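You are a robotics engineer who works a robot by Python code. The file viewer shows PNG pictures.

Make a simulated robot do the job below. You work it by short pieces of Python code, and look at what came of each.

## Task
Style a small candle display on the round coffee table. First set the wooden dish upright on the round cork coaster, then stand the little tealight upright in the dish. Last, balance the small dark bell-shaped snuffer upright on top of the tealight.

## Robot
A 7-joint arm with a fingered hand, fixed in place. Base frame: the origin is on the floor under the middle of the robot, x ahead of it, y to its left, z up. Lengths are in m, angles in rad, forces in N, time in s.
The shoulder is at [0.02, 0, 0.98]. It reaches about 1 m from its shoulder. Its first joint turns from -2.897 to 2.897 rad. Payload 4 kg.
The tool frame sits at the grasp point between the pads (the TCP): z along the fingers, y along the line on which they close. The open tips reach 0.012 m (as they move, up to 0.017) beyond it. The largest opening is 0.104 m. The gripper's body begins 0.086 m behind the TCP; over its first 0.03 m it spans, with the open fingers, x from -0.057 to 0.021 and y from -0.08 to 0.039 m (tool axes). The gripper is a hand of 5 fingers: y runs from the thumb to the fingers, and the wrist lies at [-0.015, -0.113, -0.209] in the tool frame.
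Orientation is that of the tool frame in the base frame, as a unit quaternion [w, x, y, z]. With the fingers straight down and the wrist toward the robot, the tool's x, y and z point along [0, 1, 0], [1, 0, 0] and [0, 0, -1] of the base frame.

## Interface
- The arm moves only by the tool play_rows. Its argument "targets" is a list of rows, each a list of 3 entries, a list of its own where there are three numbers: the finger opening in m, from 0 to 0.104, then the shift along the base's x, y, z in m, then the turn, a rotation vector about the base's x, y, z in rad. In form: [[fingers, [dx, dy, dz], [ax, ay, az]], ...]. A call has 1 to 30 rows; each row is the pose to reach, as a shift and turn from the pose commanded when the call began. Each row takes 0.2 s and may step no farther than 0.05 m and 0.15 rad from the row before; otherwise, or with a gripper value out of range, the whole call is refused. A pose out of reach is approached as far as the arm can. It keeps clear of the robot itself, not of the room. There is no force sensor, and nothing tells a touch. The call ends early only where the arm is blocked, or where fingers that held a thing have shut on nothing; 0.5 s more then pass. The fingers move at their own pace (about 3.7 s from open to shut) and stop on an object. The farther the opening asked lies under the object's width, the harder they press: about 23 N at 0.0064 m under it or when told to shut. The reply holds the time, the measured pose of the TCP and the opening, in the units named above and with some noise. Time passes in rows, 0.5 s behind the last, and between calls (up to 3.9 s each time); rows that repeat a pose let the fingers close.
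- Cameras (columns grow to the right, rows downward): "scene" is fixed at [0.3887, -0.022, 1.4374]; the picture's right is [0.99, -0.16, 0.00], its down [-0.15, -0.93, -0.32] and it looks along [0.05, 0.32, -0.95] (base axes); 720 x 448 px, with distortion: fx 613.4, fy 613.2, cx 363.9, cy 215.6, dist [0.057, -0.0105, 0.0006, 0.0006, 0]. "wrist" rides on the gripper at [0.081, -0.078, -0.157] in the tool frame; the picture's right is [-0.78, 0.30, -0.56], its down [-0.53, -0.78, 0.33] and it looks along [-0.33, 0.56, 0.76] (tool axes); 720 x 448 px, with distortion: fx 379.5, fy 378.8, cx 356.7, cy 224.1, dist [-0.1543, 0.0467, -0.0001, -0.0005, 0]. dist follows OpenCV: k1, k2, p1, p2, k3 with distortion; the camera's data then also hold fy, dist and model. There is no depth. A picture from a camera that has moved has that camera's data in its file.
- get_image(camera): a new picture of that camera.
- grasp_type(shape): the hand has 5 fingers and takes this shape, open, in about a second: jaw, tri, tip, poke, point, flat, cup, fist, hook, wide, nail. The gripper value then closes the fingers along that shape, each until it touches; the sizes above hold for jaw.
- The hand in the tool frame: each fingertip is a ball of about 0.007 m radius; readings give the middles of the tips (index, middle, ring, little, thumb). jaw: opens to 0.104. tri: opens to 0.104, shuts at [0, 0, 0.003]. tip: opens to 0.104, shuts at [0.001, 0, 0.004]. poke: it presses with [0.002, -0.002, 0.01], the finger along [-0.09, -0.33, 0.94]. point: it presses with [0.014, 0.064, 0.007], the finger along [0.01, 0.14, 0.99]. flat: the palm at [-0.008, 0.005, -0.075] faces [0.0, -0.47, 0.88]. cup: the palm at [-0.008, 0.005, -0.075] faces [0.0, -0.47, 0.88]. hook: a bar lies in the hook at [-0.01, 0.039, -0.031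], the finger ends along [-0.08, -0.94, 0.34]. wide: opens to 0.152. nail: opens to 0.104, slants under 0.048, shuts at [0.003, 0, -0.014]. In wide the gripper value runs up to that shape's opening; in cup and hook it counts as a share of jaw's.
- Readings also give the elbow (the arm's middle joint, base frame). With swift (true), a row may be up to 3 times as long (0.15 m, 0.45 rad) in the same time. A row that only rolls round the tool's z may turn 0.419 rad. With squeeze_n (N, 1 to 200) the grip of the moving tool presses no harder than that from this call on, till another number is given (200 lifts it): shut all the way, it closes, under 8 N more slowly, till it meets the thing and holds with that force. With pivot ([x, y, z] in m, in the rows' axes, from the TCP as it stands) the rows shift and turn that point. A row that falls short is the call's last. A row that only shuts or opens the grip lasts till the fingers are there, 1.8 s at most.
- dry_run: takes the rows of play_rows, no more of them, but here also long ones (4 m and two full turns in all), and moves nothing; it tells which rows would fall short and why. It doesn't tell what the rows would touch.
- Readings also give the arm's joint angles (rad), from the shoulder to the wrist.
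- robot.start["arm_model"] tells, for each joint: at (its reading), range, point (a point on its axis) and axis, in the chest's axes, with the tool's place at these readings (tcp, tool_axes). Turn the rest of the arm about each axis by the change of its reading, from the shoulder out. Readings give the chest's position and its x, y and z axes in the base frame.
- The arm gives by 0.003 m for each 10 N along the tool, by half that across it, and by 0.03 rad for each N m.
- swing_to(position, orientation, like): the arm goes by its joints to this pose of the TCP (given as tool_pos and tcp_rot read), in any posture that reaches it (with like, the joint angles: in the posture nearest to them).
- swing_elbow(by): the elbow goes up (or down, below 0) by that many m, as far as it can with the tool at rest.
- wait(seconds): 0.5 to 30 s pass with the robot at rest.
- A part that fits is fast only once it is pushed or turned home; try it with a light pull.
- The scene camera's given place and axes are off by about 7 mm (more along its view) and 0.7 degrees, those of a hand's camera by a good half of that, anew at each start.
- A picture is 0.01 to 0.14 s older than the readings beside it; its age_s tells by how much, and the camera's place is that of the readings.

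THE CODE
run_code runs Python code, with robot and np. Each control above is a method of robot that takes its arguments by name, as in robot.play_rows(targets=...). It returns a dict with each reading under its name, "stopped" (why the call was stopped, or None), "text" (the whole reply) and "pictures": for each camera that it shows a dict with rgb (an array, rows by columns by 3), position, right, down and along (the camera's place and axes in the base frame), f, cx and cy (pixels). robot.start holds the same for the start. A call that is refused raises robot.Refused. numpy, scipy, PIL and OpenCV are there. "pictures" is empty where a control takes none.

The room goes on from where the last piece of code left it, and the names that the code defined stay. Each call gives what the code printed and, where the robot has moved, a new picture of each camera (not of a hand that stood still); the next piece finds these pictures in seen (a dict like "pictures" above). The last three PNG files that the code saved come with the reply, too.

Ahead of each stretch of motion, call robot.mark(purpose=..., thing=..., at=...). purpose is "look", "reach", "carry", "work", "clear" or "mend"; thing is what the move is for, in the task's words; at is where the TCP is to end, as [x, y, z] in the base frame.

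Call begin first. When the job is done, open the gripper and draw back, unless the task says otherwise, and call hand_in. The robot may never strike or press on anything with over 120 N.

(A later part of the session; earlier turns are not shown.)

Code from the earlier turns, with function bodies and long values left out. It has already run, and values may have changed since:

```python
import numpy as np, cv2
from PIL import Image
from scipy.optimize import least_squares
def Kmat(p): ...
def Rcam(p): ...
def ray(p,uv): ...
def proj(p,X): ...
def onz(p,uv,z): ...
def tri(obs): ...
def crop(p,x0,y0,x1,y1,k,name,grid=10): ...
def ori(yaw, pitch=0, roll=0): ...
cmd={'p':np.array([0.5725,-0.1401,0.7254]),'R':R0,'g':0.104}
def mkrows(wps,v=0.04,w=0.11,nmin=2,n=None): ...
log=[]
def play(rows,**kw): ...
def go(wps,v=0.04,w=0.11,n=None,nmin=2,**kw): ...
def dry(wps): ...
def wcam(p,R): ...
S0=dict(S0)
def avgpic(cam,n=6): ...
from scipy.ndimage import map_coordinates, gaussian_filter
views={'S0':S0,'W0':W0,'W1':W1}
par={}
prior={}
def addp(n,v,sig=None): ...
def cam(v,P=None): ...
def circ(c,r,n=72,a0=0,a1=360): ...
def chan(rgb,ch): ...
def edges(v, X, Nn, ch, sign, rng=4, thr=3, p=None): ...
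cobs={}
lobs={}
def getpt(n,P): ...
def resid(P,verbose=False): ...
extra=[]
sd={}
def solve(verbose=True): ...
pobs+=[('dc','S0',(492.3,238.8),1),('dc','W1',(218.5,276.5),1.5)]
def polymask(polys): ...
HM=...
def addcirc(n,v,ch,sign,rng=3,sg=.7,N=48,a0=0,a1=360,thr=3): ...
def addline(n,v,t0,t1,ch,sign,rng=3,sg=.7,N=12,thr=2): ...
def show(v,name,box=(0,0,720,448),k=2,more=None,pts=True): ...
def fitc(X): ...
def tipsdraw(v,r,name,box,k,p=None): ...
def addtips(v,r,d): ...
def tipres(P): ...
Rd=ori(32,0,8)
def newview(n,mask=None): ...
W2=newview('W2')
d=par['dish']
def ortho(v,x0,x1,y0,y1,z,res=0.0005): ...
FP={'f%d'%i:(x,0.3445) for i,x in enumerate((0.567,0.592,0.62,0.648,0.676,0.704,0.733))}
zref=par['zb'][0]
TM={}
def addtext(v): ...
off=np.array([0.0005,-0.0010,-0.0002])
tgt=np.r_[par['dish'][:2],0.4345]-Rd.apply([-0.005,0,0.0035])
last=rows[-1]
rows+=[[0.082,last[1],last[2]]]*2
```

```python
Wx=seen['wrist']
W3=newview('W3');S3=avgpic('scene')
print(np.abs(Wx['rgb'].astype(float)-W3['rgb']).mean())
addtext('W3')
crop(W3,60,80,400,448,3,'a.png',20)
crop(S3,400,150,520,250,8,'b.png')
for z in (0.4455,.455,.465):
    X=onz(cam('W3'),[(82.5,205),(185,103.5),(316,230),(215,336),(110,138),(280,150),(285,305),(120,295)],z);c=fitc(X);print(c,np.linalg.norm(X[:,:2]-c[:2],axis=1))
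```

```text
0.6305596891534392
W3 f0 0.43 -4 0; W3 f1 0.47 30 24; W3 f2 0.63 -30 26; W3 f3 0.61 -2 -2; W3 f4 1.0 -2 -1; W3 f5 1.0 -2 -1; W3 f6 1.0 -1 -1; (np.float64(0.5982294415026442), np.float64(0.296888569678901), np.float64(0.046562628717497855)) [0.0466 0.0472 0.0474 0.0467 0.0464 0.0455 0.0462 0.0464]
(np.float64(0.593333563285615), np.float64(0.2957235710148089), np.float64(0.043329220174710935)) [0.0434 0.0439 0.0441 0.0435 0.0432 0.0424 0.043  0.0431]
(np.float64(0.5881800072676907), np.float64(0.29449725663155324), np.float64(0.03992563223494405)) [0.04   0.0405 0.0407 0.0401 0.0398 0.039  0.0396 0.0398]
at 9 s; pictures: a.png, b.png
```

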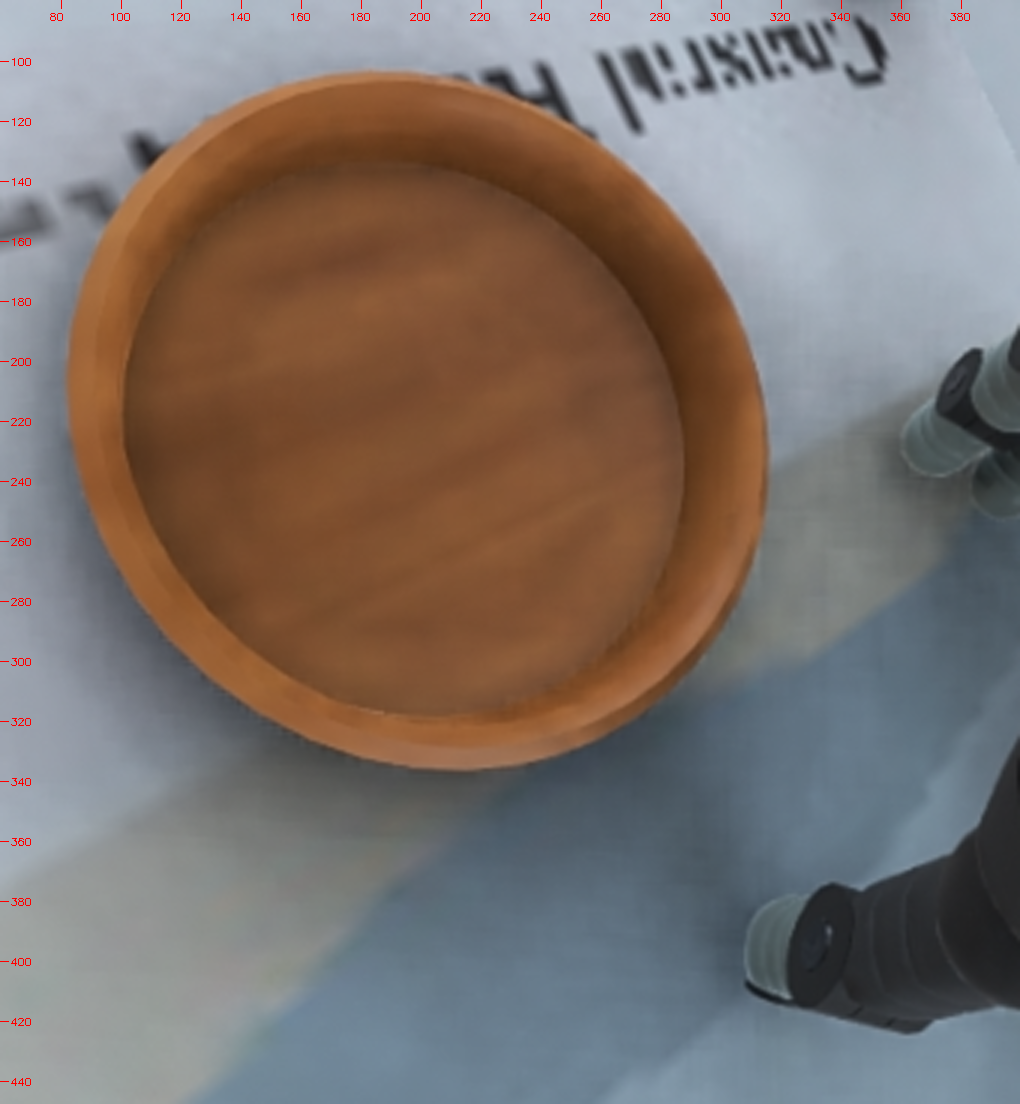

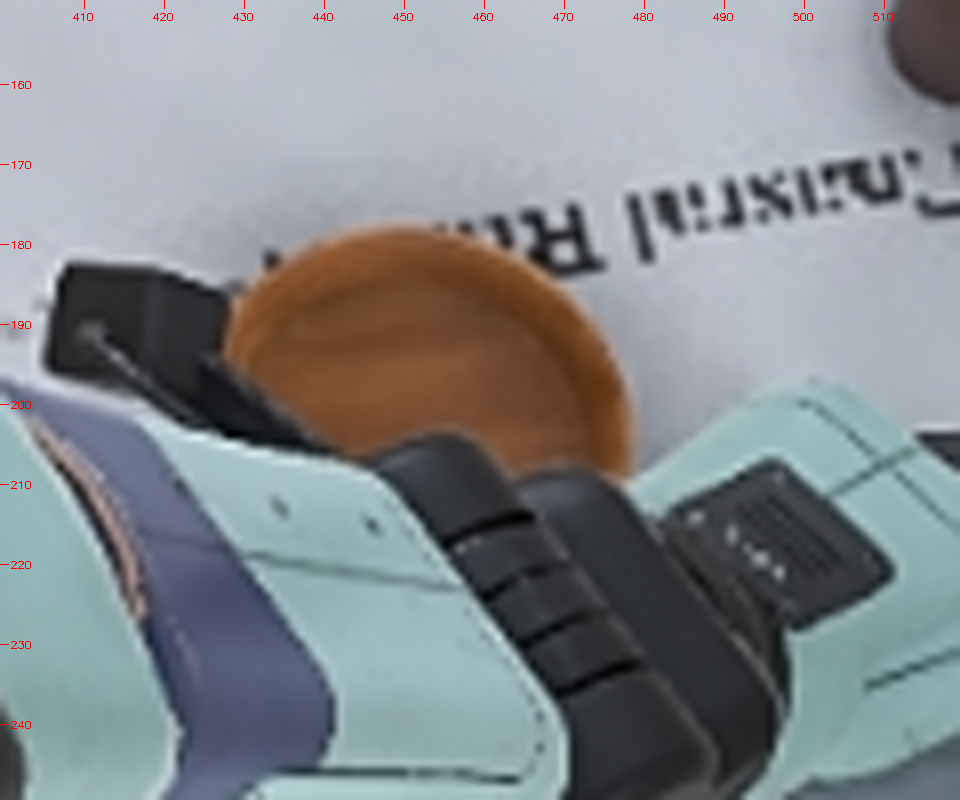

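```python
addp('dish2',[.598,.297,.4455,.047])
addcirc('dish2','W3','rb',-1,6,1.,48);addcirc('table','W3','rb',1,4,1.,180)
views['S3']=S3
addcirc('dish2','S3','rb',-1,3,.7,14,-10,130)
solve(False)
for n in ('zb','dish','dish2','table','wcam','nW2','nW3'): print(n,par[n],sd[n])
D=np.abs(S3['rgb'].astype(float)-S0['rgb']).mean(2)
Image.fromarray(np.clip(D*6,0,255).astype(np.uint8)).resize((1440,896)).save('a.png')
# inner floor circle
def fitcz(obs,c,r0,z0):
    def f(x):
        return np.concatenate([np.linalg.norm(onz(cam(v),uv,x[1])[:,:2]-cc,axis=1)-x[0] for (v,uv),cc in zip(obs,c)])
    r=least_squares(f,[r0,z0]);return r.x,np.abs(r.fun).max()
f3=np.array([(380,162),(530,195),(650,320),(685,470),(640,600),(200,220),(135,330)])/3+[59.5,79.5]
f2=np.array([(400,160),(520,190),(630,295),(680,450),(665,610),(290,190)])/5+[219.5,219.5]
print('floor',fitcz([('W3',f3),('W2',f2)],[par['dish2'][:2],par['dish'][:2]],.04,.426))
b2=np.array([(91,480),(100,380),(135,280),(105,600),(150,705),(200,765)])/5+[219.5,219.5]
print('bottom',np.linalg.norm(onz(cam('W2'),b2,par['zb'][0])[:,:2]-par['dish'][:2],axis=1))
tipsdraw('W3',log[-1]['r'],'b.png',(340,160,500,290),7)
tipsdraw('W3',log[-1]['r'],'c.png',(290,260,520,448),5)
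```

```text
zb [0.4212] [0.0019]
dish [0.6536 0.2248 0.4453 0.047 ] [0.0017 0.0007 0.0018 0.0002]
dish2 [0.5992 0.2971 0.4446 0.0474] [0.0017 0.0007 0.0021 0.0005]
table [0.5908 0.2503 0.3872 0.3333] [0.0017 0.0009 0.002  0.0009]
wcam [-0.0035 -0.0027 -0.0013  0.0057  0.0029  0.0011] [0.0006 0.0007 0.002  0.0025 0.0018 0.002 ]
nW2 [-0.0006  0.0003 -0.0002  0.0006 -0.0002 -0.0001] [0.0004 0.0004 0.0005 0.0011 0.0012 0.0012]
nW3 [ 0.0002 -0.      0.0002 -0.0002 -0.0001  0.0003] [0.0005 0.0004 0.0005 0.0012 0.0012 0.0013]
floor (array([0.04  , 0.4327]), np.float64(0.0011580737069078473))
bottom [0.0404 0.0411 0.0425 0.0407 0.0415 0.0419]
at 9 s; pictures: a.png, b.png, c.png
```

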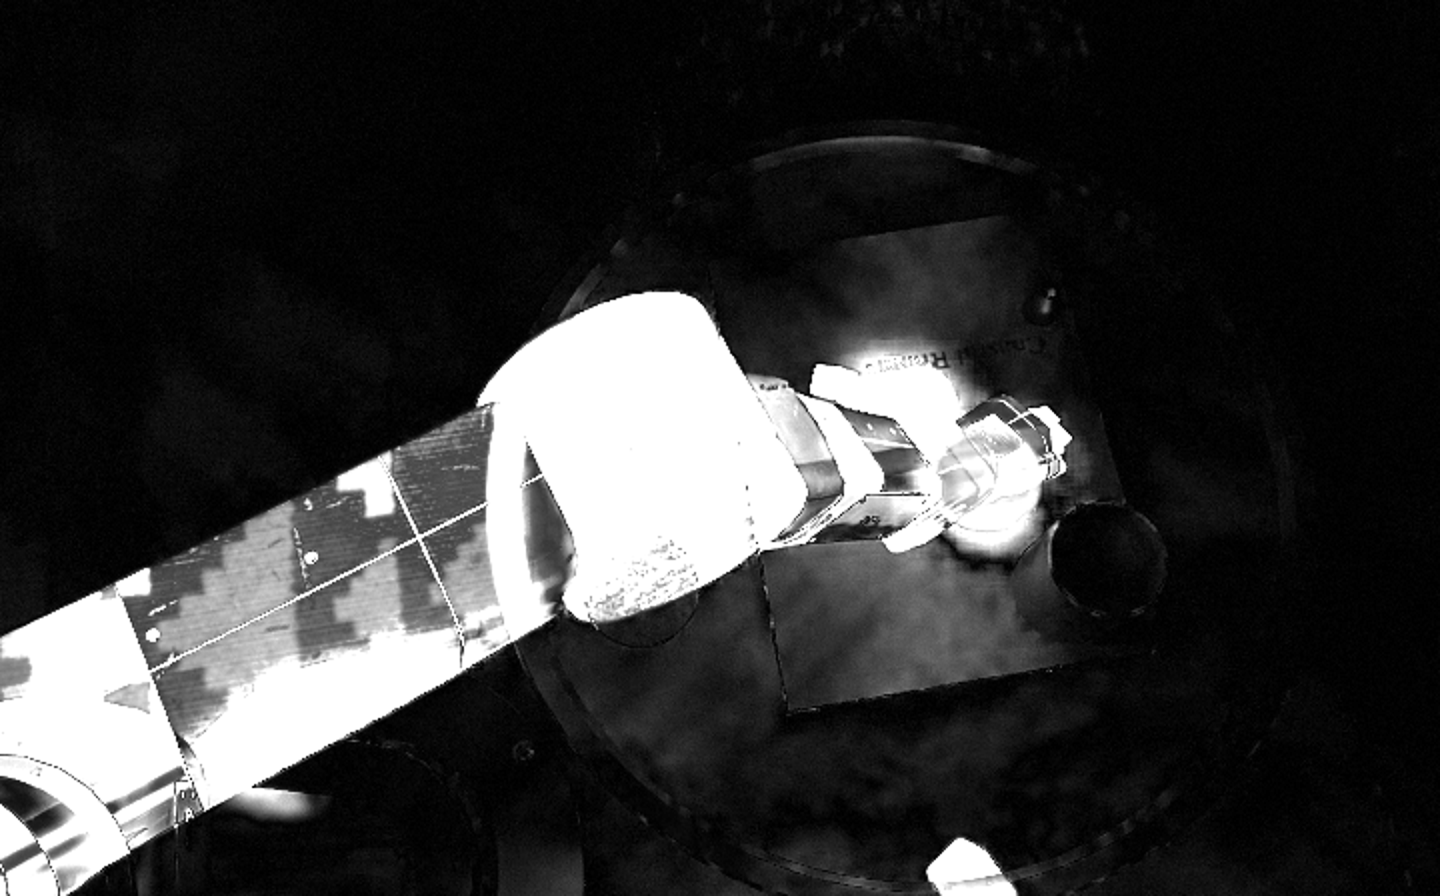

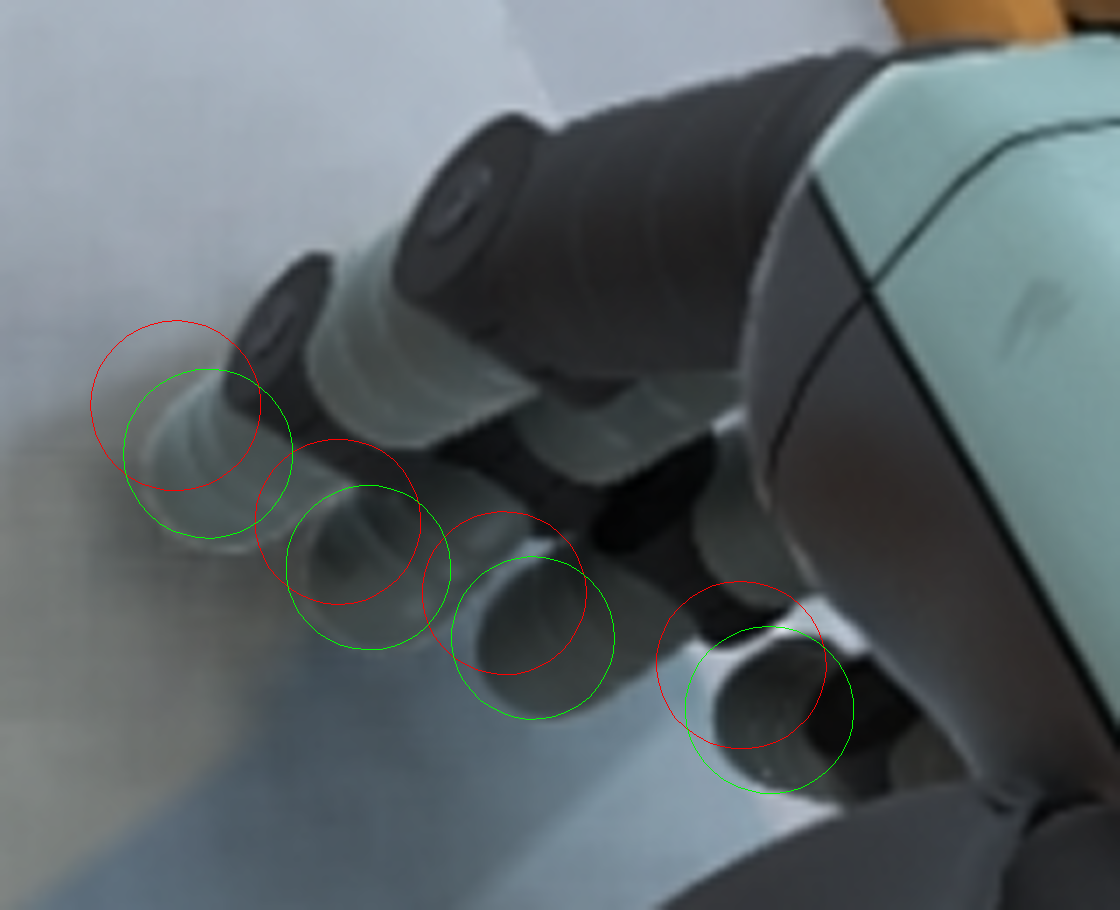

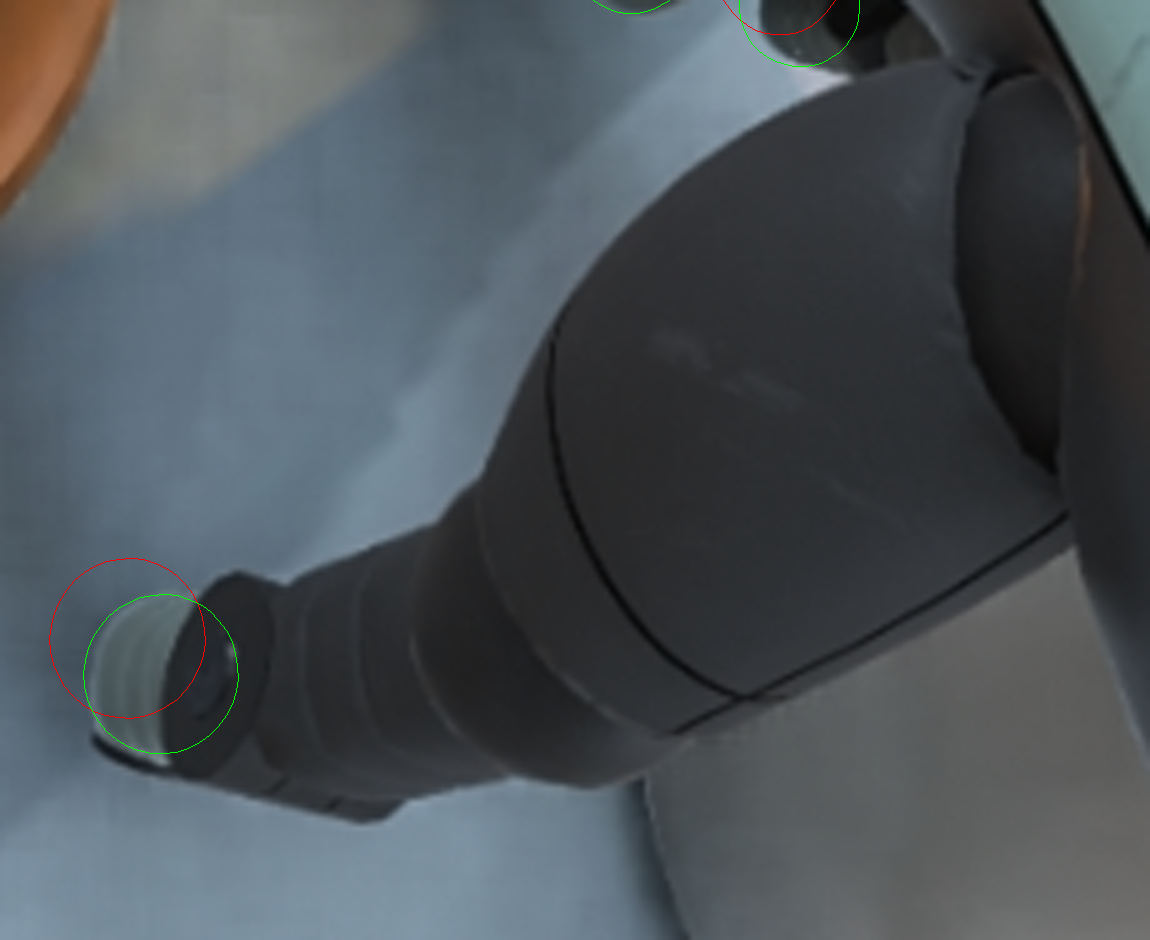

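```python
Rd=ori(32,0,0)
tgt=np.r_[par['dish2'][:2],0.435]-Rd.apply([-0.006,0,0.0038]);print(tgt)
robot.mark(purpose='mend',thing='wooden dish',at=[float(x) for x in tgt])
p0=cmd['p'].copy()
mid=p0+(tgt-p0)*0.4+[0,0,0.012]+Rd.apply([0,-0.003,0])
rows=mkrows([(mid,ori(32,0,4),0.116),(tgt,Rd,0.116)],n=12)
for i,rw in enumerate(rows): rw[0]=min(0.116,0.082+0.008*(i+1))
rows[-1][0]=0.108;rows[-2][0]=0.112
r=play(rows)
```

```text
[0.596  0.3022 0.4388]
time: 11.7
tool_pos: [0.5953, 0.3018, 0.4394]
tcp_rot: [0.0, 0.487, 0.874, 0.002]
opening: 0.1101
shape: wide
fingertips: [[0.0058, 0.0598, 0.0016], [-0.0113, 0.0602, 0.0036], [-0.0273, 0.0623, -0.0005], [-0.0435, 0.0591, -0.0215], [0.0, -0.0583, 0.0008]]
joint angles: [-0.358, 1.541, 0.126, 1.176, -0.084, -0.209, -0.147]
elbow: [0.3773, 0.1331, 0.9924]
joints allow a turn about the tool's z of: [1.92, -1.571]
chest position: [0.0013, -0.0008, 0.9807]
chest axes: [[1.0, 0.0, 0.0], [0.0, 1.0, 0.0], [0.0, 0.0, 1.0]]
stopped None cmd [0.596  0.3022 0.4388] dp [-0.0007 -0.0004  0.0006] dR [ 0.0035 -0.0019 -0.0044]
at 12 s; pictures: scene, wrist
```

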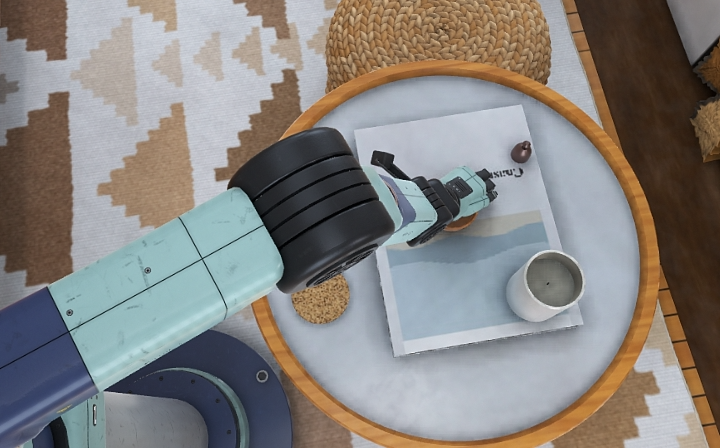

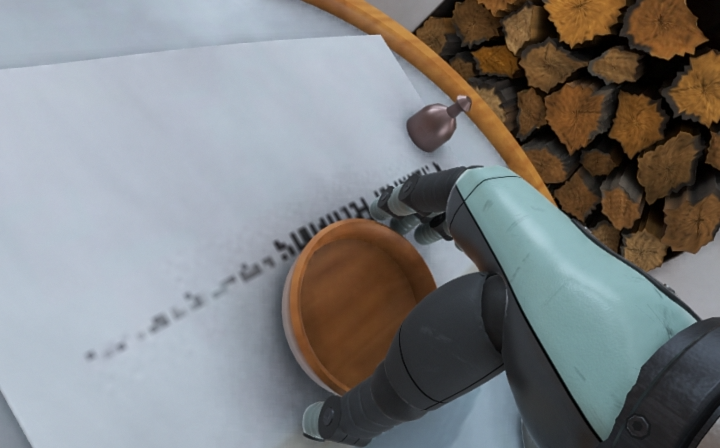

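```python
W4=newview('W4');addtext('W4')
addcirc('table','W4','rb',1,4,1.,180);addline('lF','W4',-.76,-.47,'y',-1,4)
pobs.append(('cFR','W4',(381,35),1.))
d=par['dish2']
show('W4','a.png',(260,180,480,448),4,np.r_[circ(d[:3],d[3])[0],circ([d[0],d[1],par['zb'][0]],.041)[0],circ([d[0],d[1],.4327],.040)[0]])
crop(W4,395,85,485,165,10,'b.png')
```

```text
W4 f0 0.62 -5 1; W4 f1 0.66 -6 1; W4 f2 0.25 -6 -5; W4 f3 0.63 -8 0; W4 f4 0.36 -6 7; W4 f5 0.23 -9 8; W4 f6 0.26 -11 -5;
at 12 s; pictures: a.png, b.png
```

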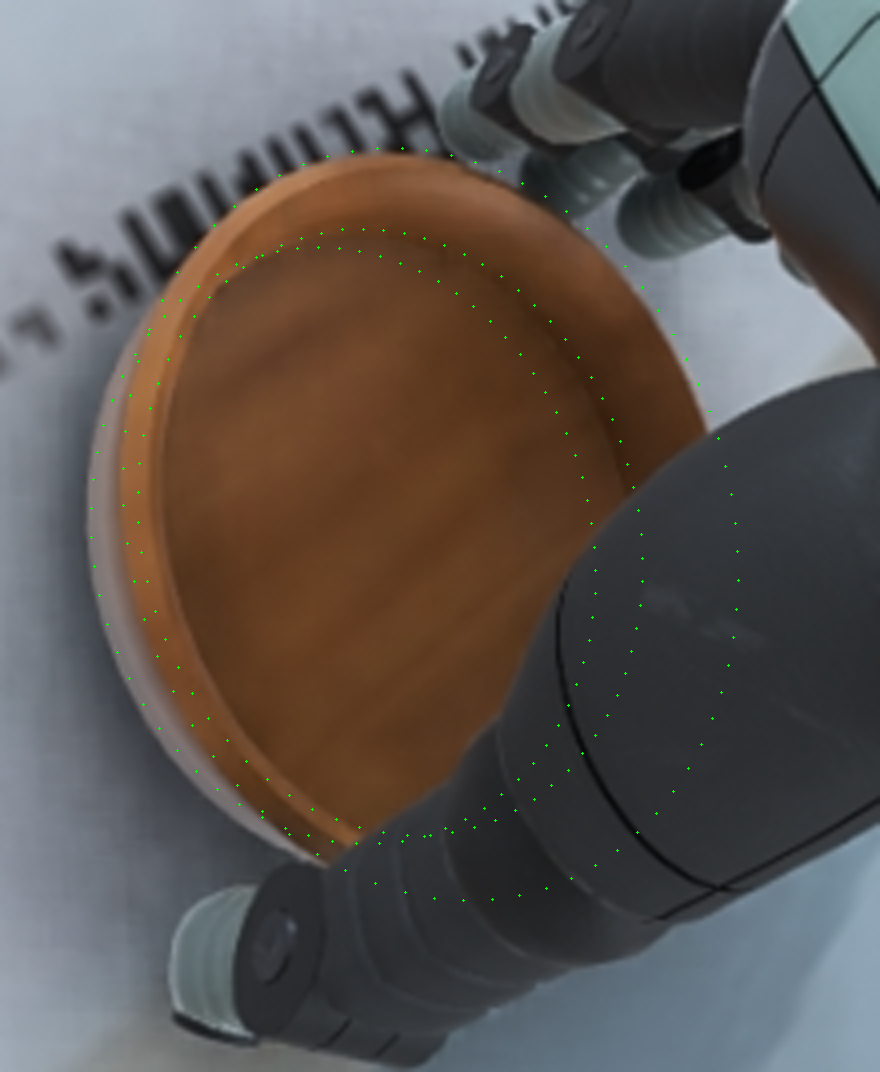

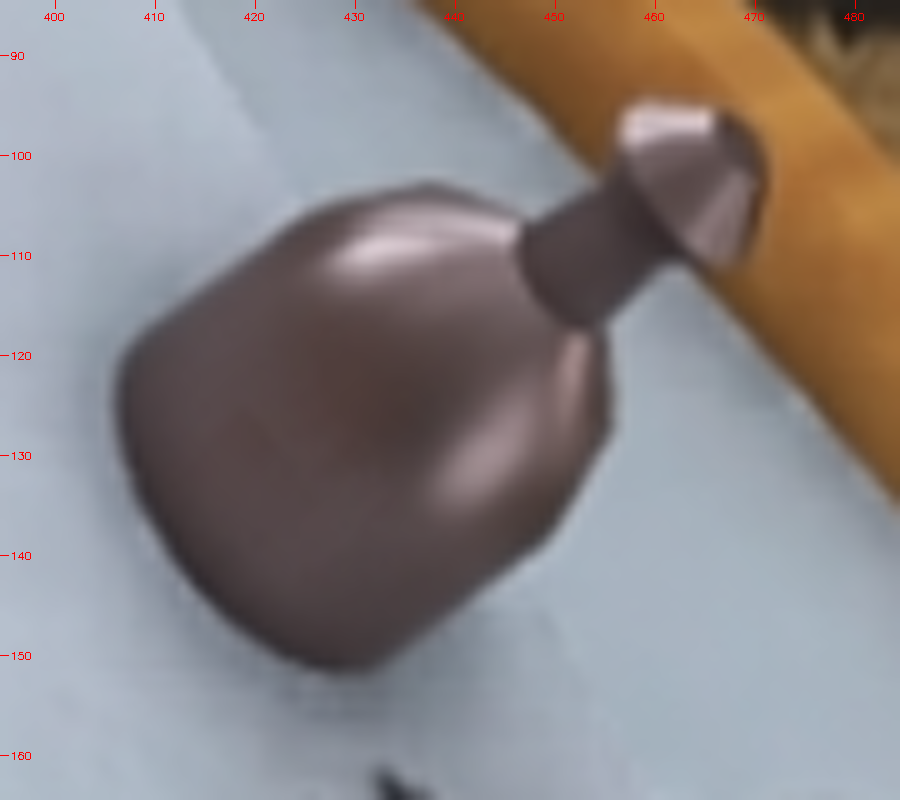

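```python
Z=[0.,0.,0.]
robot.mark(purpose='reach',thing='wooden dish',at=[float(x) for x in cmd['p']])
r=play([[0.084,Z,Z]]*2,squeeze_n=4)
```

```text
time: 13.0
tool_pos: [0.5954, 0.3017, 0.4393]
tcp_rot: [-0.001, 0.487, 0.874, 0.003]
opening: 0.0853
shape: wide
fingertips: [[0.0062, 0.0502, 0.0038], [-0.0114, 0.051, 0.0037], [-0.0264, 0.0475, -0.0004], [-0.0428, 0.0468, -0.0139], [0.0002, -0.0519, 0.003]]
joint angles: [-0.356, 1.541, 0.126, 1.176, -0.086, -0.209, -0.147]
elbow: [0.3745, 0.1347, 0.9899]
joints allow a turn about the tool's z of: [1.92, -1.571]
chest position: [0.0013, -0.0008, 0.9807]
chest axes: [[1.0, 0.0, 0.0], [0.0, 1.0, 0.0], [0.0, 0.0, 1.0]]
stopped None cmd [0.596  0.3022 0.4388] dp [-0.0006 -0.0005  0.0005] dR [ 0.0062 -0.0012 -0.0044]
at 13 s; pictures: scene, wrist
```

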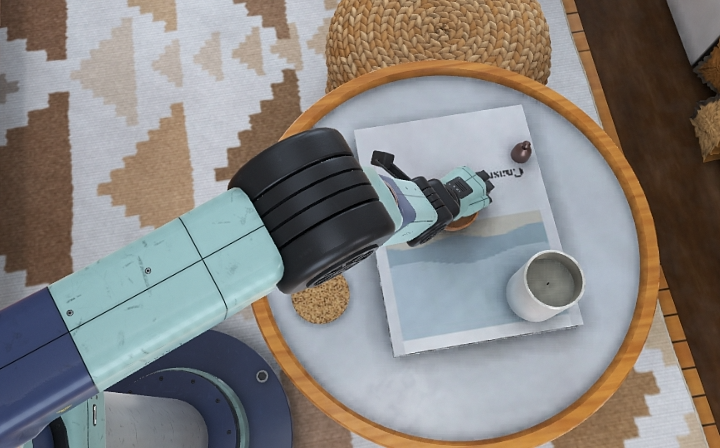

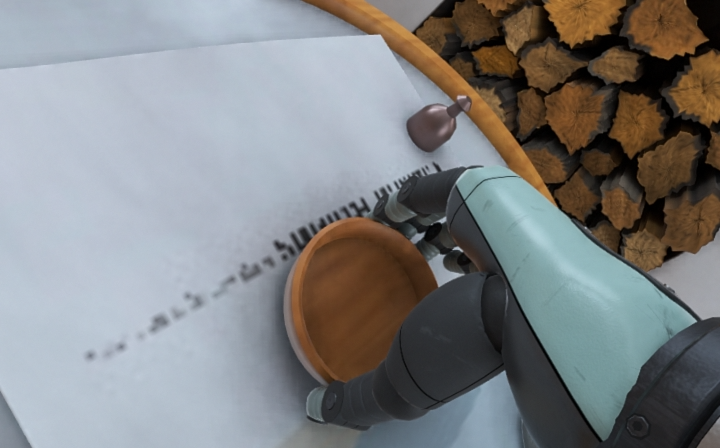

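```python
W5=avgpic('wrist');W5['log']=log[-1]
zt=par['table'][2]
addp('coast',[.353,.189,zt+.005,.05],[1,1,.002,1])
addcirc('coast','S0','rb',-1,4,.7,36);solve(False)
for n in ('zb','dish2','table','coast','wcam'): print(n,par[n],sd[n])
co=par['coast']
robot.mark(purpose='carry',thing='wooden dish',at=[float(co[0])-.003,float(co[1])+.005,float(co[2])+.018])
r=go([(cmd['p']+[-0.002,-0.001,0.015],Rd,0.084),(cmd['p']+[-0.02,-0.009,0.035],Rd,0.084)],v=0.012)
```

```text
zb [0.4209] [0.0019]
dish2 [0.599  0.297  0.4444 0.0474] [0.0017 0.0007 0.0021 0.0005]
table [0.5907 0.2502 0.3869 0.3334] [0.0017 0.0008 0.002  0.0009]
coast [0.3528 0.1901 0.3922 0.0499] [0.0015 0.0013 0.002  0.0002]
wcam [-0.0036 -0.0027 -0.0014  0.0061  0.0033  0.0003] [0.0006 0.0007 0.002  0.0024 0.0017 0.002 ]
time: 14.5
tool_pos: [0.5752, 0.2927, 0.4732]
tcp_rot: [0.0, 0.487, 0.874, 0.002]
opening: 0.0863
shape: wide
fingertips: [[0.0062, 0.0502, 0.0038], [-0.0114, 0.051, 0.0037], [-0.027, 0.0467, 0.0003], [-0.0428, 0.0468, -0.0139], [-0.0004, -0.052, 0.0028]]
joint angles: [-0.358, 1.426, 0.117, 1.342, -0.072, -0.264, -0.143]
elbow: [0.3719, 0.1273, 1.0355]
joints allow a turn about the tool's z of: [2.269, -1.92]
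chest position: [0.0013, -0.0008, 0.9807]
chest axes: [[1.0, 0.0, 0.0], [0.0, 1.0, 0.0], [0.0, 0.0, 1.0]]
stopped None cmd [0.576  0.2932 0.4738] dp [-0.0008 -0.0005 -0.0006] dR [ 0.0035 -0.0019 -0.0044]
at 15 s; pictures: scene, wrist
```

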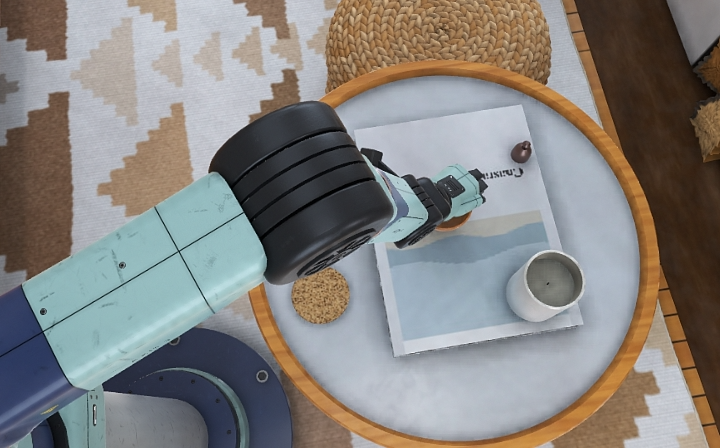

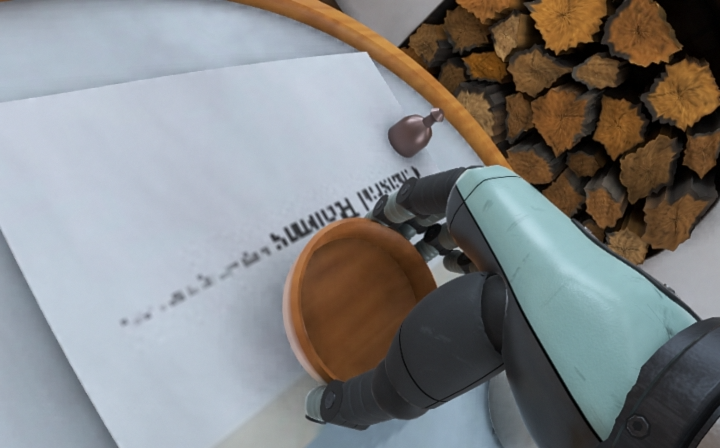

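```python
W6=newview('W6')
Rc=ori(40)
tgt=np.r_[co[:2],co[2]+0.0183]-Rc.apply([-0.006,0,0]);print(tgt)
wps=[(tgt+[0.035,0.016,0.062],ori(39),0.084),(tgt+[0,0,0.035],Rc,0.084)]
dry(wps)
r=go(wps,v=0.028)
```

```text
[0.349  0.1947 0.4105]
every row is in reach
fingertips at the last pose, as now bent (base frame): [[0.383, 0.231, 0.442], [0.395, 0.219, 0.442], [0.401, 0.203, 0.446], [0.412, 0.191, 0.46], [0.308, 0.162, 0.443]]
time: 17.4
tool_pos: [0.3499, 0.1949, 0.4471]
tcp_rot: [0.001, 0.424, 0.906, 0.002]
opening: 0.0852
shape: wide
fingertips: [[0.0053, 0.0503, 0.0047], [-0.0114, 0.051, 0.0037], [-0.0271, 0.0471, -0.0004], [-0.0428, 0.0468, -0.0139], [-0.0003, -0.0509, 0.0025]]
joint angles: [-0.298, 1.468, 0.089, 1.953, -0.202, -0.894, -0.237]
elbow: [0.3818, 0.1112, 1.02]
joints allow a turn about the tool's z of: [6.109, -5.585]
chest position: [0.0013, -0.0008, 0.9807]
chest axes: [[1.0, 0.0, 0.0], [0.0, 1.0, 0.0], [0.0, 0.0, 1.0]]
stopped None cmd [0.349  0.1947 0.4455] dp [0.0009 0.0002 0.0016] dR [ 0.0028 -0.0035 -0.0028]
at 17 s; pictures: scene, wrist
```

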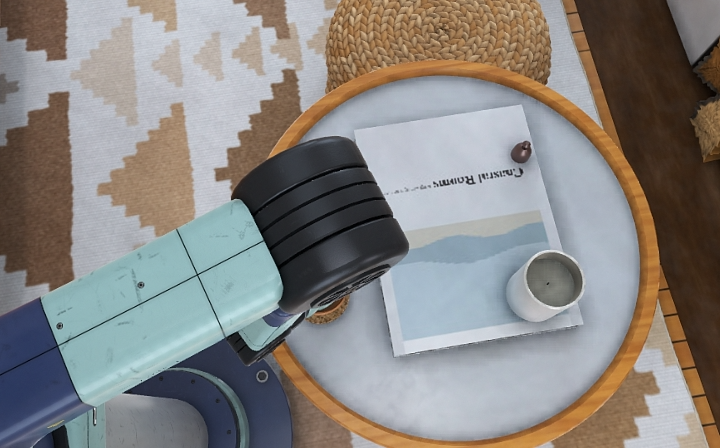

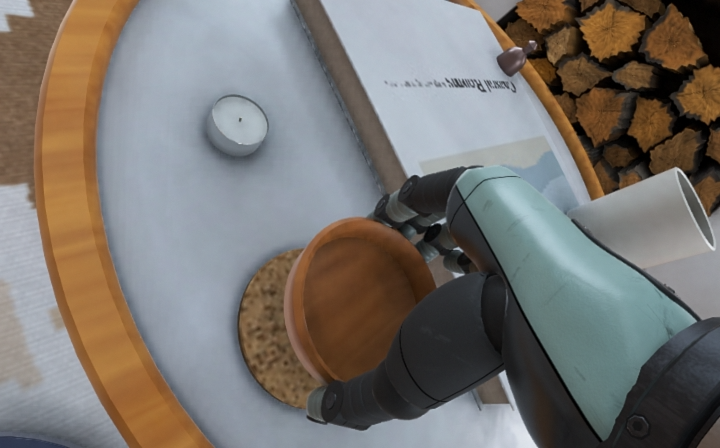

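```python
DM=np.maximum(HM,polymask([[(278,300),(283,270),(300,238),(330,213),(370,210),(420,235),(445,290),(400,380),(330,395),(300,375),(282,340)]]))
W7=newview('W7',DM);W6['mask']=DM;W4['mask']=DM
for it,rng in enumerate((6,3)):
    for v in ('W6','W7'): addcirc('table',v,'rb',1,rng,1.,180)
    addcirc('table','W7','rb',1,rng,1.,40,125,190)
    addline('lF','W6',-.76,-.47,'y',-1,rng)
    addcirc('coast','W7','rb',-1,rng,1.,40,60,240)
    if it==0:
        pobs.append(('cFR','W6',(367.3,52),1.))
        addp('lL',[0,.457])
    for v in ('S0','W6','W4'): addline('lL',v,.3,.46,'y',1,rng)
    addline('lL','W7',.25,.42,'y',1,rng)
    addcirc('jar','W7','y',1,rng,1.,36,thr=8)
    solve(it==1)
show('W7','a.png')
crop(W7,195,85,280,170,10,'b.png')
crop(W7,225,205,445,425,5,'c.png')
```

```text
wick S0 [-0.04 -0.05]
wick W0 [-0.01  0.07]
wick W1 [ 0.07 -0.04]
cFR S0 [-0.21 -0.32]
cFR W1 [0.34 0.33]
cNR S0 [-0.05 -0.64]
cNR W0 [0.28 0.3 ]
pic S0 [-0.32 -0.15]
pic W1 [0.27 0.01]
knob S0 [-0.02 -0.1 ]
knob W1 [0.02 0.06]
cFR W4 [-0.03 -0.03]
cFR W6 [-0.27 -0.16]
table S0 117 -0.01 0.08
jar S0 36 0.1 0.13
dish S0 36 0.03 0.22
table W0 41 -0.05 0.27
jar W0 36 0.12 0.26
table W1 37 0.18 0.57
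jar W1 23 0.2 0.21
dish W1 36 -0.03 0.17
table W2 21 -0.03 0.18
dish W2 28 0.01 0.18
dish2 W3 48 -0.01 0.14
table W3 16 0.02 0.19
dish2 S3 14 0.07 0.15
table W4 23 0.44 1.8
coast S0 36 -0.03 0.11
table W6 28 0.06 0.7
table W7 27 -0.01 0.26
coast W7 33 0.03 0.25
jar W7 36 -1.59 1.33
lR S0 5 -0.09 0.07
lF S0 12 -0.08 0.13
lR W1 5 0.06 0.08
lF W1 8 -0.1 0.13
lF W4 10 -0.01 0.16
lF W6 11 0.1 0.11
lL S0 12 0.14 0.14
lL W6 8 -0.03 0.07
lL W7 11 -0.11 0.65
scam [-0.0009  0.0027  0.0015 -0.0074  0.0051 -0.0019] +- [0.0022 0.002  0.0017 0.0018 0.0019 0.0021]
wcam [-0.0042 -0.0013 -0.0029  0.0118  0.0052 -0.0033] +- [0.0005 0.0006 0.0015 0.0018 0.0012 0.0016]
nW0 [-0.     -0.0008 -0.0007  0.0013 -0.0007 -0.0007] +- [0.0005 0.0005 0.0005 0.0013 0.0012 0.0013]
nW1 [ 0.0006  0.0003 -0.0004 -0.0015 -0.0012 -0.    ] +- [0.0004 0.0004 0.0004 0.001  0.001  0.001 ]
zb [0.4229] +- [0.0013]
wick [0.6997 0.1253 0.5151] +- [0.0014 0.0008 0.0015]
cFR [0.7696 0.4737] +- [0.0018 0.001 ]
cNR [0.7702 0.0664] +- [0.0016 0.0011]
pic [0.7507 0.2688] +- [0.0017 0.001 ]
knob [0.7421 0.3753 0.4683] +- [0.0032 0.0022 0.005 ]
table [0.5893 0.2494 0.39   0.332 ] +- [0.0013 0.0007 0.0014 0.0006]
dish [0.6517 0.2247 0.4471 0.0469] +- [0.0013 0.0006 0.0014 0.0001]
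jar [0.6998 0.1252 0.5467 0.0405] +- [0.0013 0.0007 0.0013 0.0001]
lR [0.0064 0.7725] +- [0.0181 0.0078]
lF [1.5764 0.4703] +- [0.0027 0.0018]
nW2 [-0.0005  0.0004 -0.0006  0.0001 -0.001  -0.0001] +- [0.0004 0.0004 0.0004 0.0011 0.0011 0.0012]
nW3 [ 0.0002 -0.      0.0002 -0.0005 -0.0003  0.0005] +- [0.0004 0.0004 0.0005 0.0012 0.0011 0.0013]
dish2 [0.5971 0.2965 0.4461 0.0472] +- [0.0014 0.0006 0.0017 0.0004]
nW4 [ 0.0001 -0.0002 -0.0001  0.0004  0.0004 -0.0001] +- [0.0005 0.0005 0.0006 0.0011 0.0011 0.0013]
coast [0.3522 0.1893 0.3916 0.0498] +- [0.0011 0.0007 0.0014 0.0002]
nW6 [ 0.0003  0.0004  0.0004 -0.0008  0.0007  0.0001] +- [0.0005 0.0004 0.0005 0.0011 0.0011 0.0013]
nW7 [-0.0007  0.      0.0011  0.0018  0.0025  0.0001] +- [0.0005 0.0005 0.0005 0.0012 0.0012 0.0011]
lL [0.0003 0.4556] +- [0.0034 0.0015]
at 17 s; pictures: a.png, b.png, c.png
```

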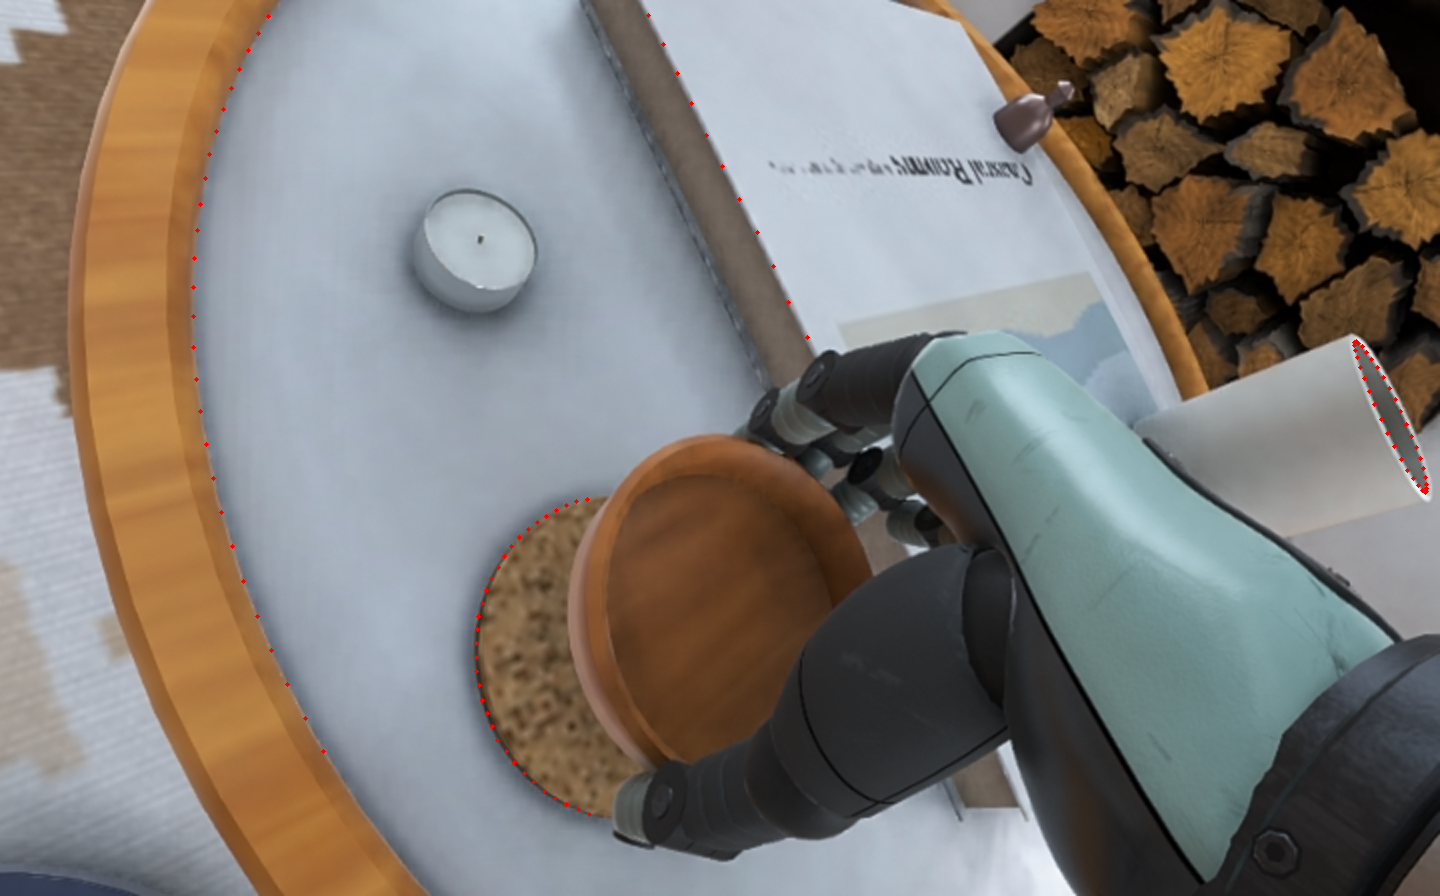

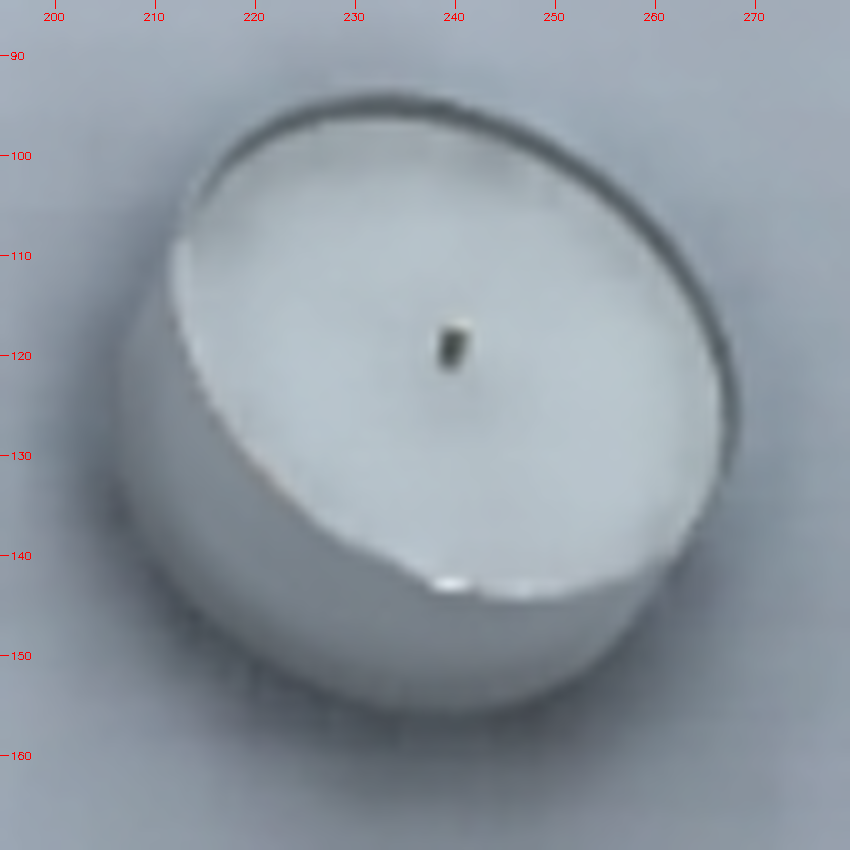

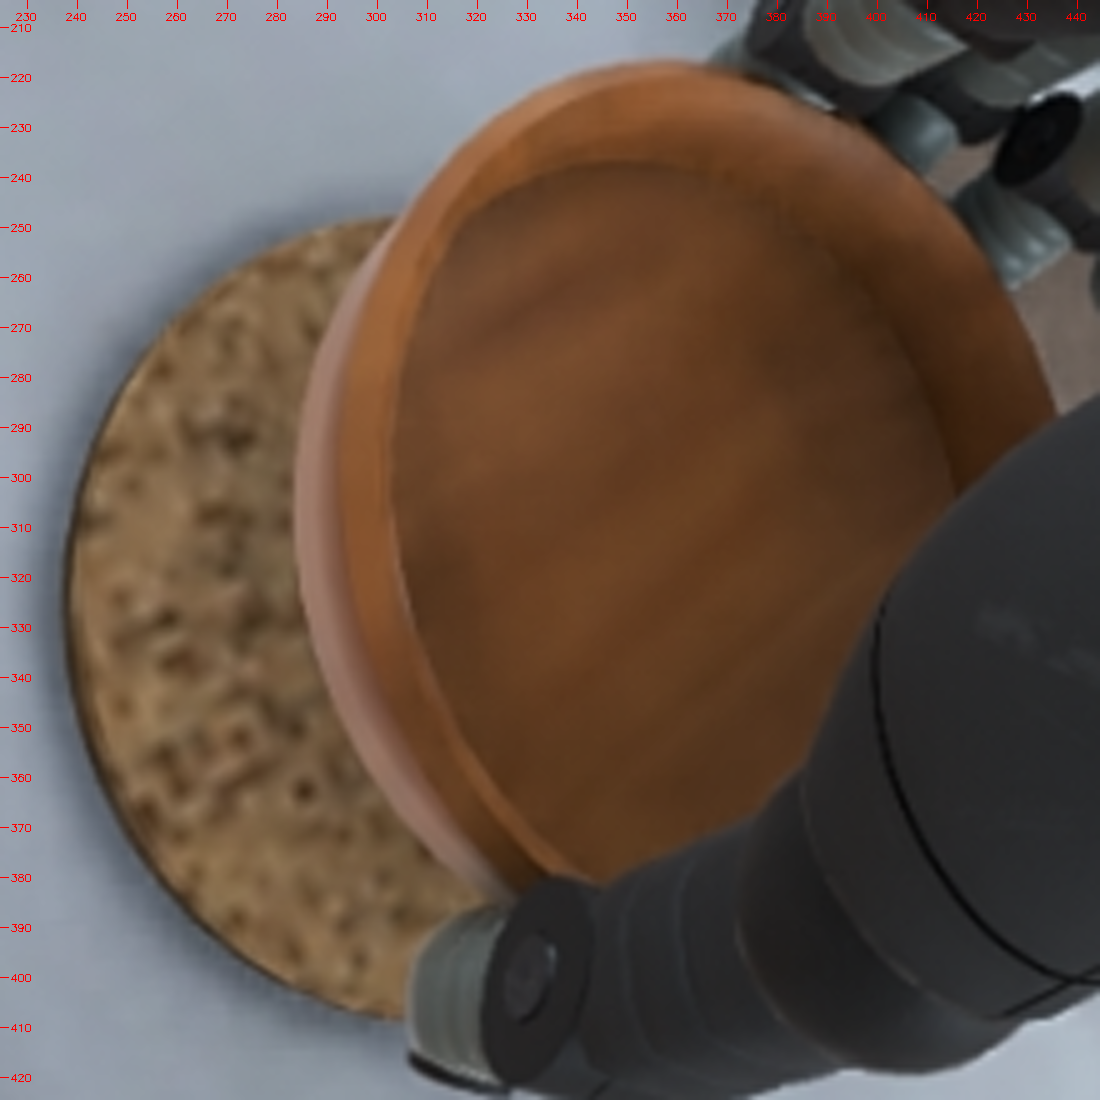

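```python
def fproj(p,X,M):
    c=(X-p['position'])@M.T;x=c[:,0]/c[:,2];y=c[:,1]/c[:,2];r2=x*x+y*y;k=p['dist'];s=1+k[0]*r2+k[1]*r2*r2
    return np.c_[p['f']*(x*s+2*k[2]*x*y+k[3]*(r2+2*x*x))+p['cx'],p['fy']*(y*s+k[2]*(r2+2*y*y)+2*k[3]*x*y)+p['cy']]
def pxd(p,Xm,T,uv):
    M=Rcam(p);u=fproj(p,Xm,M);t=fproj(p,Xm+1e-5*T,M)-u;t/=np.linalg.norm(t,axis=1)[:,None];d=uv-u
    return d[:,1]*t[:,0]-d[:,0]*t[:,1]
def cres(p,c,uv):
    X=onz(p,uv,c[2]);d=X[:,:2]-c[:2];d/=np.linalg.norm(d,axis=1)[:,None]
    return pxd(p,np.c_[c[:2]+c[3]*d,X[:,2]],np.c_[-d[:,1],d[:,0],0*d[:,0]],uv)
def resid(P,verbose=False):
    C={v:cam(v,P) for v in views};out=[]
    for n,v,uv,sg in pobs:
        e=(proj(C[v],getpt(n,P))-uv);out.append(e/sg)
        if verbose and not n.startswith('f'): print(n,v,e.round(2),end='; ')
    for (n,v),(uv,sg) in cobs.items():
        e=cres(C[v],P[n],uv);out.append(e/sg)
        if verbose: print(n,v,len(e),e.mean().round(2),e.std().round(2),end='; ')
    for (n,v),(uv,sg) in lobs.items():
        a,d=P[n];X=onz(C[v],uv,P['zb'][0]);nn=np.array([np.cos(a),np.sin(a),0])
        e=pxd(C[v],X-(X@nn-d)[:,None]*nn,np.tile([-nn[1],nn[0],0],(len(X),1)),uv);out.append(e/sg)
        if verbose: print(n,v,len(e),e.mean().round(2),e.std().round(2),end='; ')
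    o=np.concatenate(out);o=np.sign(o)*np.sqrt(np.log1p(o*o))
    return np.concatenate([o]+[(P[n]-m)/sg for n,(m,sg) in prior.items()]+[f(P) for f in extra])
prior.pop('coast')
addp('tea',[.352,.33,.403,.019])
cobs[('tea','W7')]=(np.array([(380,92),(280,110),(215,160),(172,270),(200,385),(280,495),(400,567),(520,600),(640,575),(738,420),(710,290),(630,180),(500,110)])/10+[194.5,84.5],.7)
addcirc('tea','S0','y',-1,3,.7,16)
addp('twick',[.352,.33,.403]);pobs+=[('twick','S0',(308,215.9),.4),('twick','W7',(239.7,119.3),.5)]
solve()
t=par['tea'];b=np.array([(115,380),(150,560),(270,665),(430,712),(560,685)])/10+[194.5,84.5]
print(least_squares(lambda z:cres(cam('W7'),np.array([t[0],t[1],z[0],t[3]]),b),[.388]).x)
```

```text
wick S0 [-0.01  0.02]; wick W0 [-0.02  0.04]; wick W1 [ 0.04 -0.04]; cFR S0 [-0.27 -0.19]; cFR W1 [0.3  0.36]; cNR S0 [-0.14 -0.4 ]; cNR W0 [0.27 0.11]; pic S0 [-0.41 -0.19]; pic W1 [0.32 0.03]; knob S0 [-0.02 -0.1 ]; knob W1 [0.02 0.06]; cFR W4 [ 0.04 -0.14]; cFR W6 [-0.17 -0.23]; twick S0 [-0.07 -0.14]; twick W7 [0.04 0.07]; table S0 117 0.06 0.09; jar S0 36 0.04 0.12; dish S0 36 0.05 0.21; table W0 41 -0.02 0.18; jar W0 36 0.04 0.23; table W1 37 0.12 0.42; jar W1 23 0.07 0.14; dish W1 36 -0.04 0.15; table W2 21 -0.07 0.1; dish W2 28 0.01 0.16; dish2 W3 48 -0.01 0.14; table W3 16 0.03 0.1; dish2 S3 14 0.05 0.12; table W4 23 0.26 1.04; coast S0 36 -0.04 0.14; table W6 28 0.04 0.42; table W7 27 -0.07 0.16; coast W7 33 0.04 0.24; jar W7 36 -0.69 0.38; tea W7 13 0.15 0.3; tea S0 16 -0.45 0.39; lR S0 5 -0.05 0.07; lF S0 12 -0.03 0.12; lR W1 5 0.04 0.07; lF W1 8 -0.09 0.14; lF W4 10 -0.01 0.15; lF W6 11 0.07 0.11; lL S0 12 0.16 0.13; lL W6 8 -0.02 0.07; lL W7 11 -0.14 0.43; scam [ 0.0022  0.0026 -0.0001 -0.0072  0.0029  0.0008] +- [0.0022 0.002  0.0017 0.0017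 0.0019 0.002 ]
wcam [-0.0036 -0.0022 -0.0017  0.0081  0.003  -0.0019] +- [0.0005 0.0007 0.0019 0.002  0.0013 0.0017]
nW0 [ 0.0001 -0.0005 -0.0003  0.0008  0.0001 -0.    ] +- [0.0005 0.0005 0.0005 0.0013 0.0012 0.0013]
nW1 [ 0.0003  0.0001 -0.0001 -0.0007  0.0002  0.0002] +- [0.0004 0.0004 0.0004 0.0011 0.001  0.001 ]
zb [0.4214] +- [0.0016]
wick [0.7014 0.1248 0.5127] +- [0.0016 0.0008 0.0018]
cFR [0.7714 0.4737] +- [0.0021 0.0011]
cNR [0.771  0.0653] +- [0.0018 0.0012]
pic [0.752  0.2686] +- [0.0019 0.001 ]
knob [0.744  0.3756 0.4664] +- [0.0034 0.0022 0.0051]
table [0.5903 0.2498 0.3875 0.333 ] +- [0.0015 0.0007 0.0017 0.0007]
dish [0.6529 0.2247 0.4457 0.047 ] +- [0.0016 0.0007 0.0017 0.0001]
jar [0.7019 0.1247 0.544  0.0407] +- [0.0016 0.0008 0.0016 0.0001]
lR [0.0043 0.7733] +- [0.0189 0.0083]
lF [1.5718 0.4738] +- [0.0028 0.0019]
nW2 [-0.0007  0.0004 -0.0004  0.0002 -0.0007 -0.0002] +- [0.0004 0.0004 0.0004 0.0011 0.0012 0.0012]
nW3 [-0.      0.0001  0.0001 -0.0005 -0.0002  0.0001] +- [0.0004 0.0004 0.0005 0.0012 0.0012 0.0014]
dish2 [0.5983 0.2967 0.445  0.0473] +- [0.0016 0.0007 0.0019 0.0004]
nW4 [ 0.0002 -0.0002 -0.0001  0.0006  0.0006 -0.0001] +- [0.0005 0.0005 0.0006 0.0012 0.0012 0.0013]
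coast [0.3524 0.1895 0.3907 0.05  ] +- [0.0013 0.0007 0.0019 0.0002]
nW6 [ 0.0004  0.0003  0.0004 -0.0005  0.001  -0.0001] +- [0.0005 0.0004 0.0005 0.0011 0.0012 0.0013]
nW7 [-0.0003 -0.0002  0.0003  0.0008 -0.0007  0.0002] +- [0.0005 0.0005 0.0005 0.0013 0.0012 0.0011]
lL [-0.0013  0.456 ] +- [0.0033 0.0016]
tea [0.3519 0.3288 0.4058 0.019 ] +- [0.0015 0.0009 0.0019 0.0002]
twick [0.3517 0.3293 0.4039] +- [0.0015 0.0011 0.0021]
[0.3901]
at 17 s; pictures: none, as the robot has not moved
```

```python
cobs.pop(('jar','W7'))
co=par['coast']
tgt=np.r_[co[:2],0.4092]-Rc.apply([-0.0057,0.0008,0]);print(tgt)
robot.mark(purpose='carry',thing='wooden dish',at=[float(x) for x in tgt])
r=go([(tgt-[0.0004,0,0],Rc,0.084)],v=0.008)
```

```text
[0.3481 0.1934 0.4092]
time: 19.0
tool_pos: [0.3482, 0.1942, 0.4107]
tcp_rot: [0.0, 0.424, 0.906, 0.002]
opening: 0.0855
shape: wide
fingertips: [[0.0051, 0.0507, 0.0035], [-0.0114, 0.051, 0.0037], [-0.0271, 0.0471, -0.0004], [-0.0428, 0.0468, -0.0139], [-0.0012, -0.0521, 0.0024]]
joint angles: [-0.298, 1.566, 0.084, 1.869, -0.215, -0.904, -0.237]
elbow: [0.3821, 0.1119, 0.9827]
joints allow a turn about the tool's z of: [6.109, -5.585]
chest position: [0.0013, -0.0008, 0.9807]
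chest axes: [[1.0, 0.0, 0.0], [0.0, 1.0, 0.0], [0.0, 0.0, 1.0]]
stopped None cmd [0.3477 0.1934 0.4092] dp [0.0005 0.0008 0.0015] dR [ 0.0036 -0.0017 -0.0028]
at 19 s; pictures: scene, wrist
```

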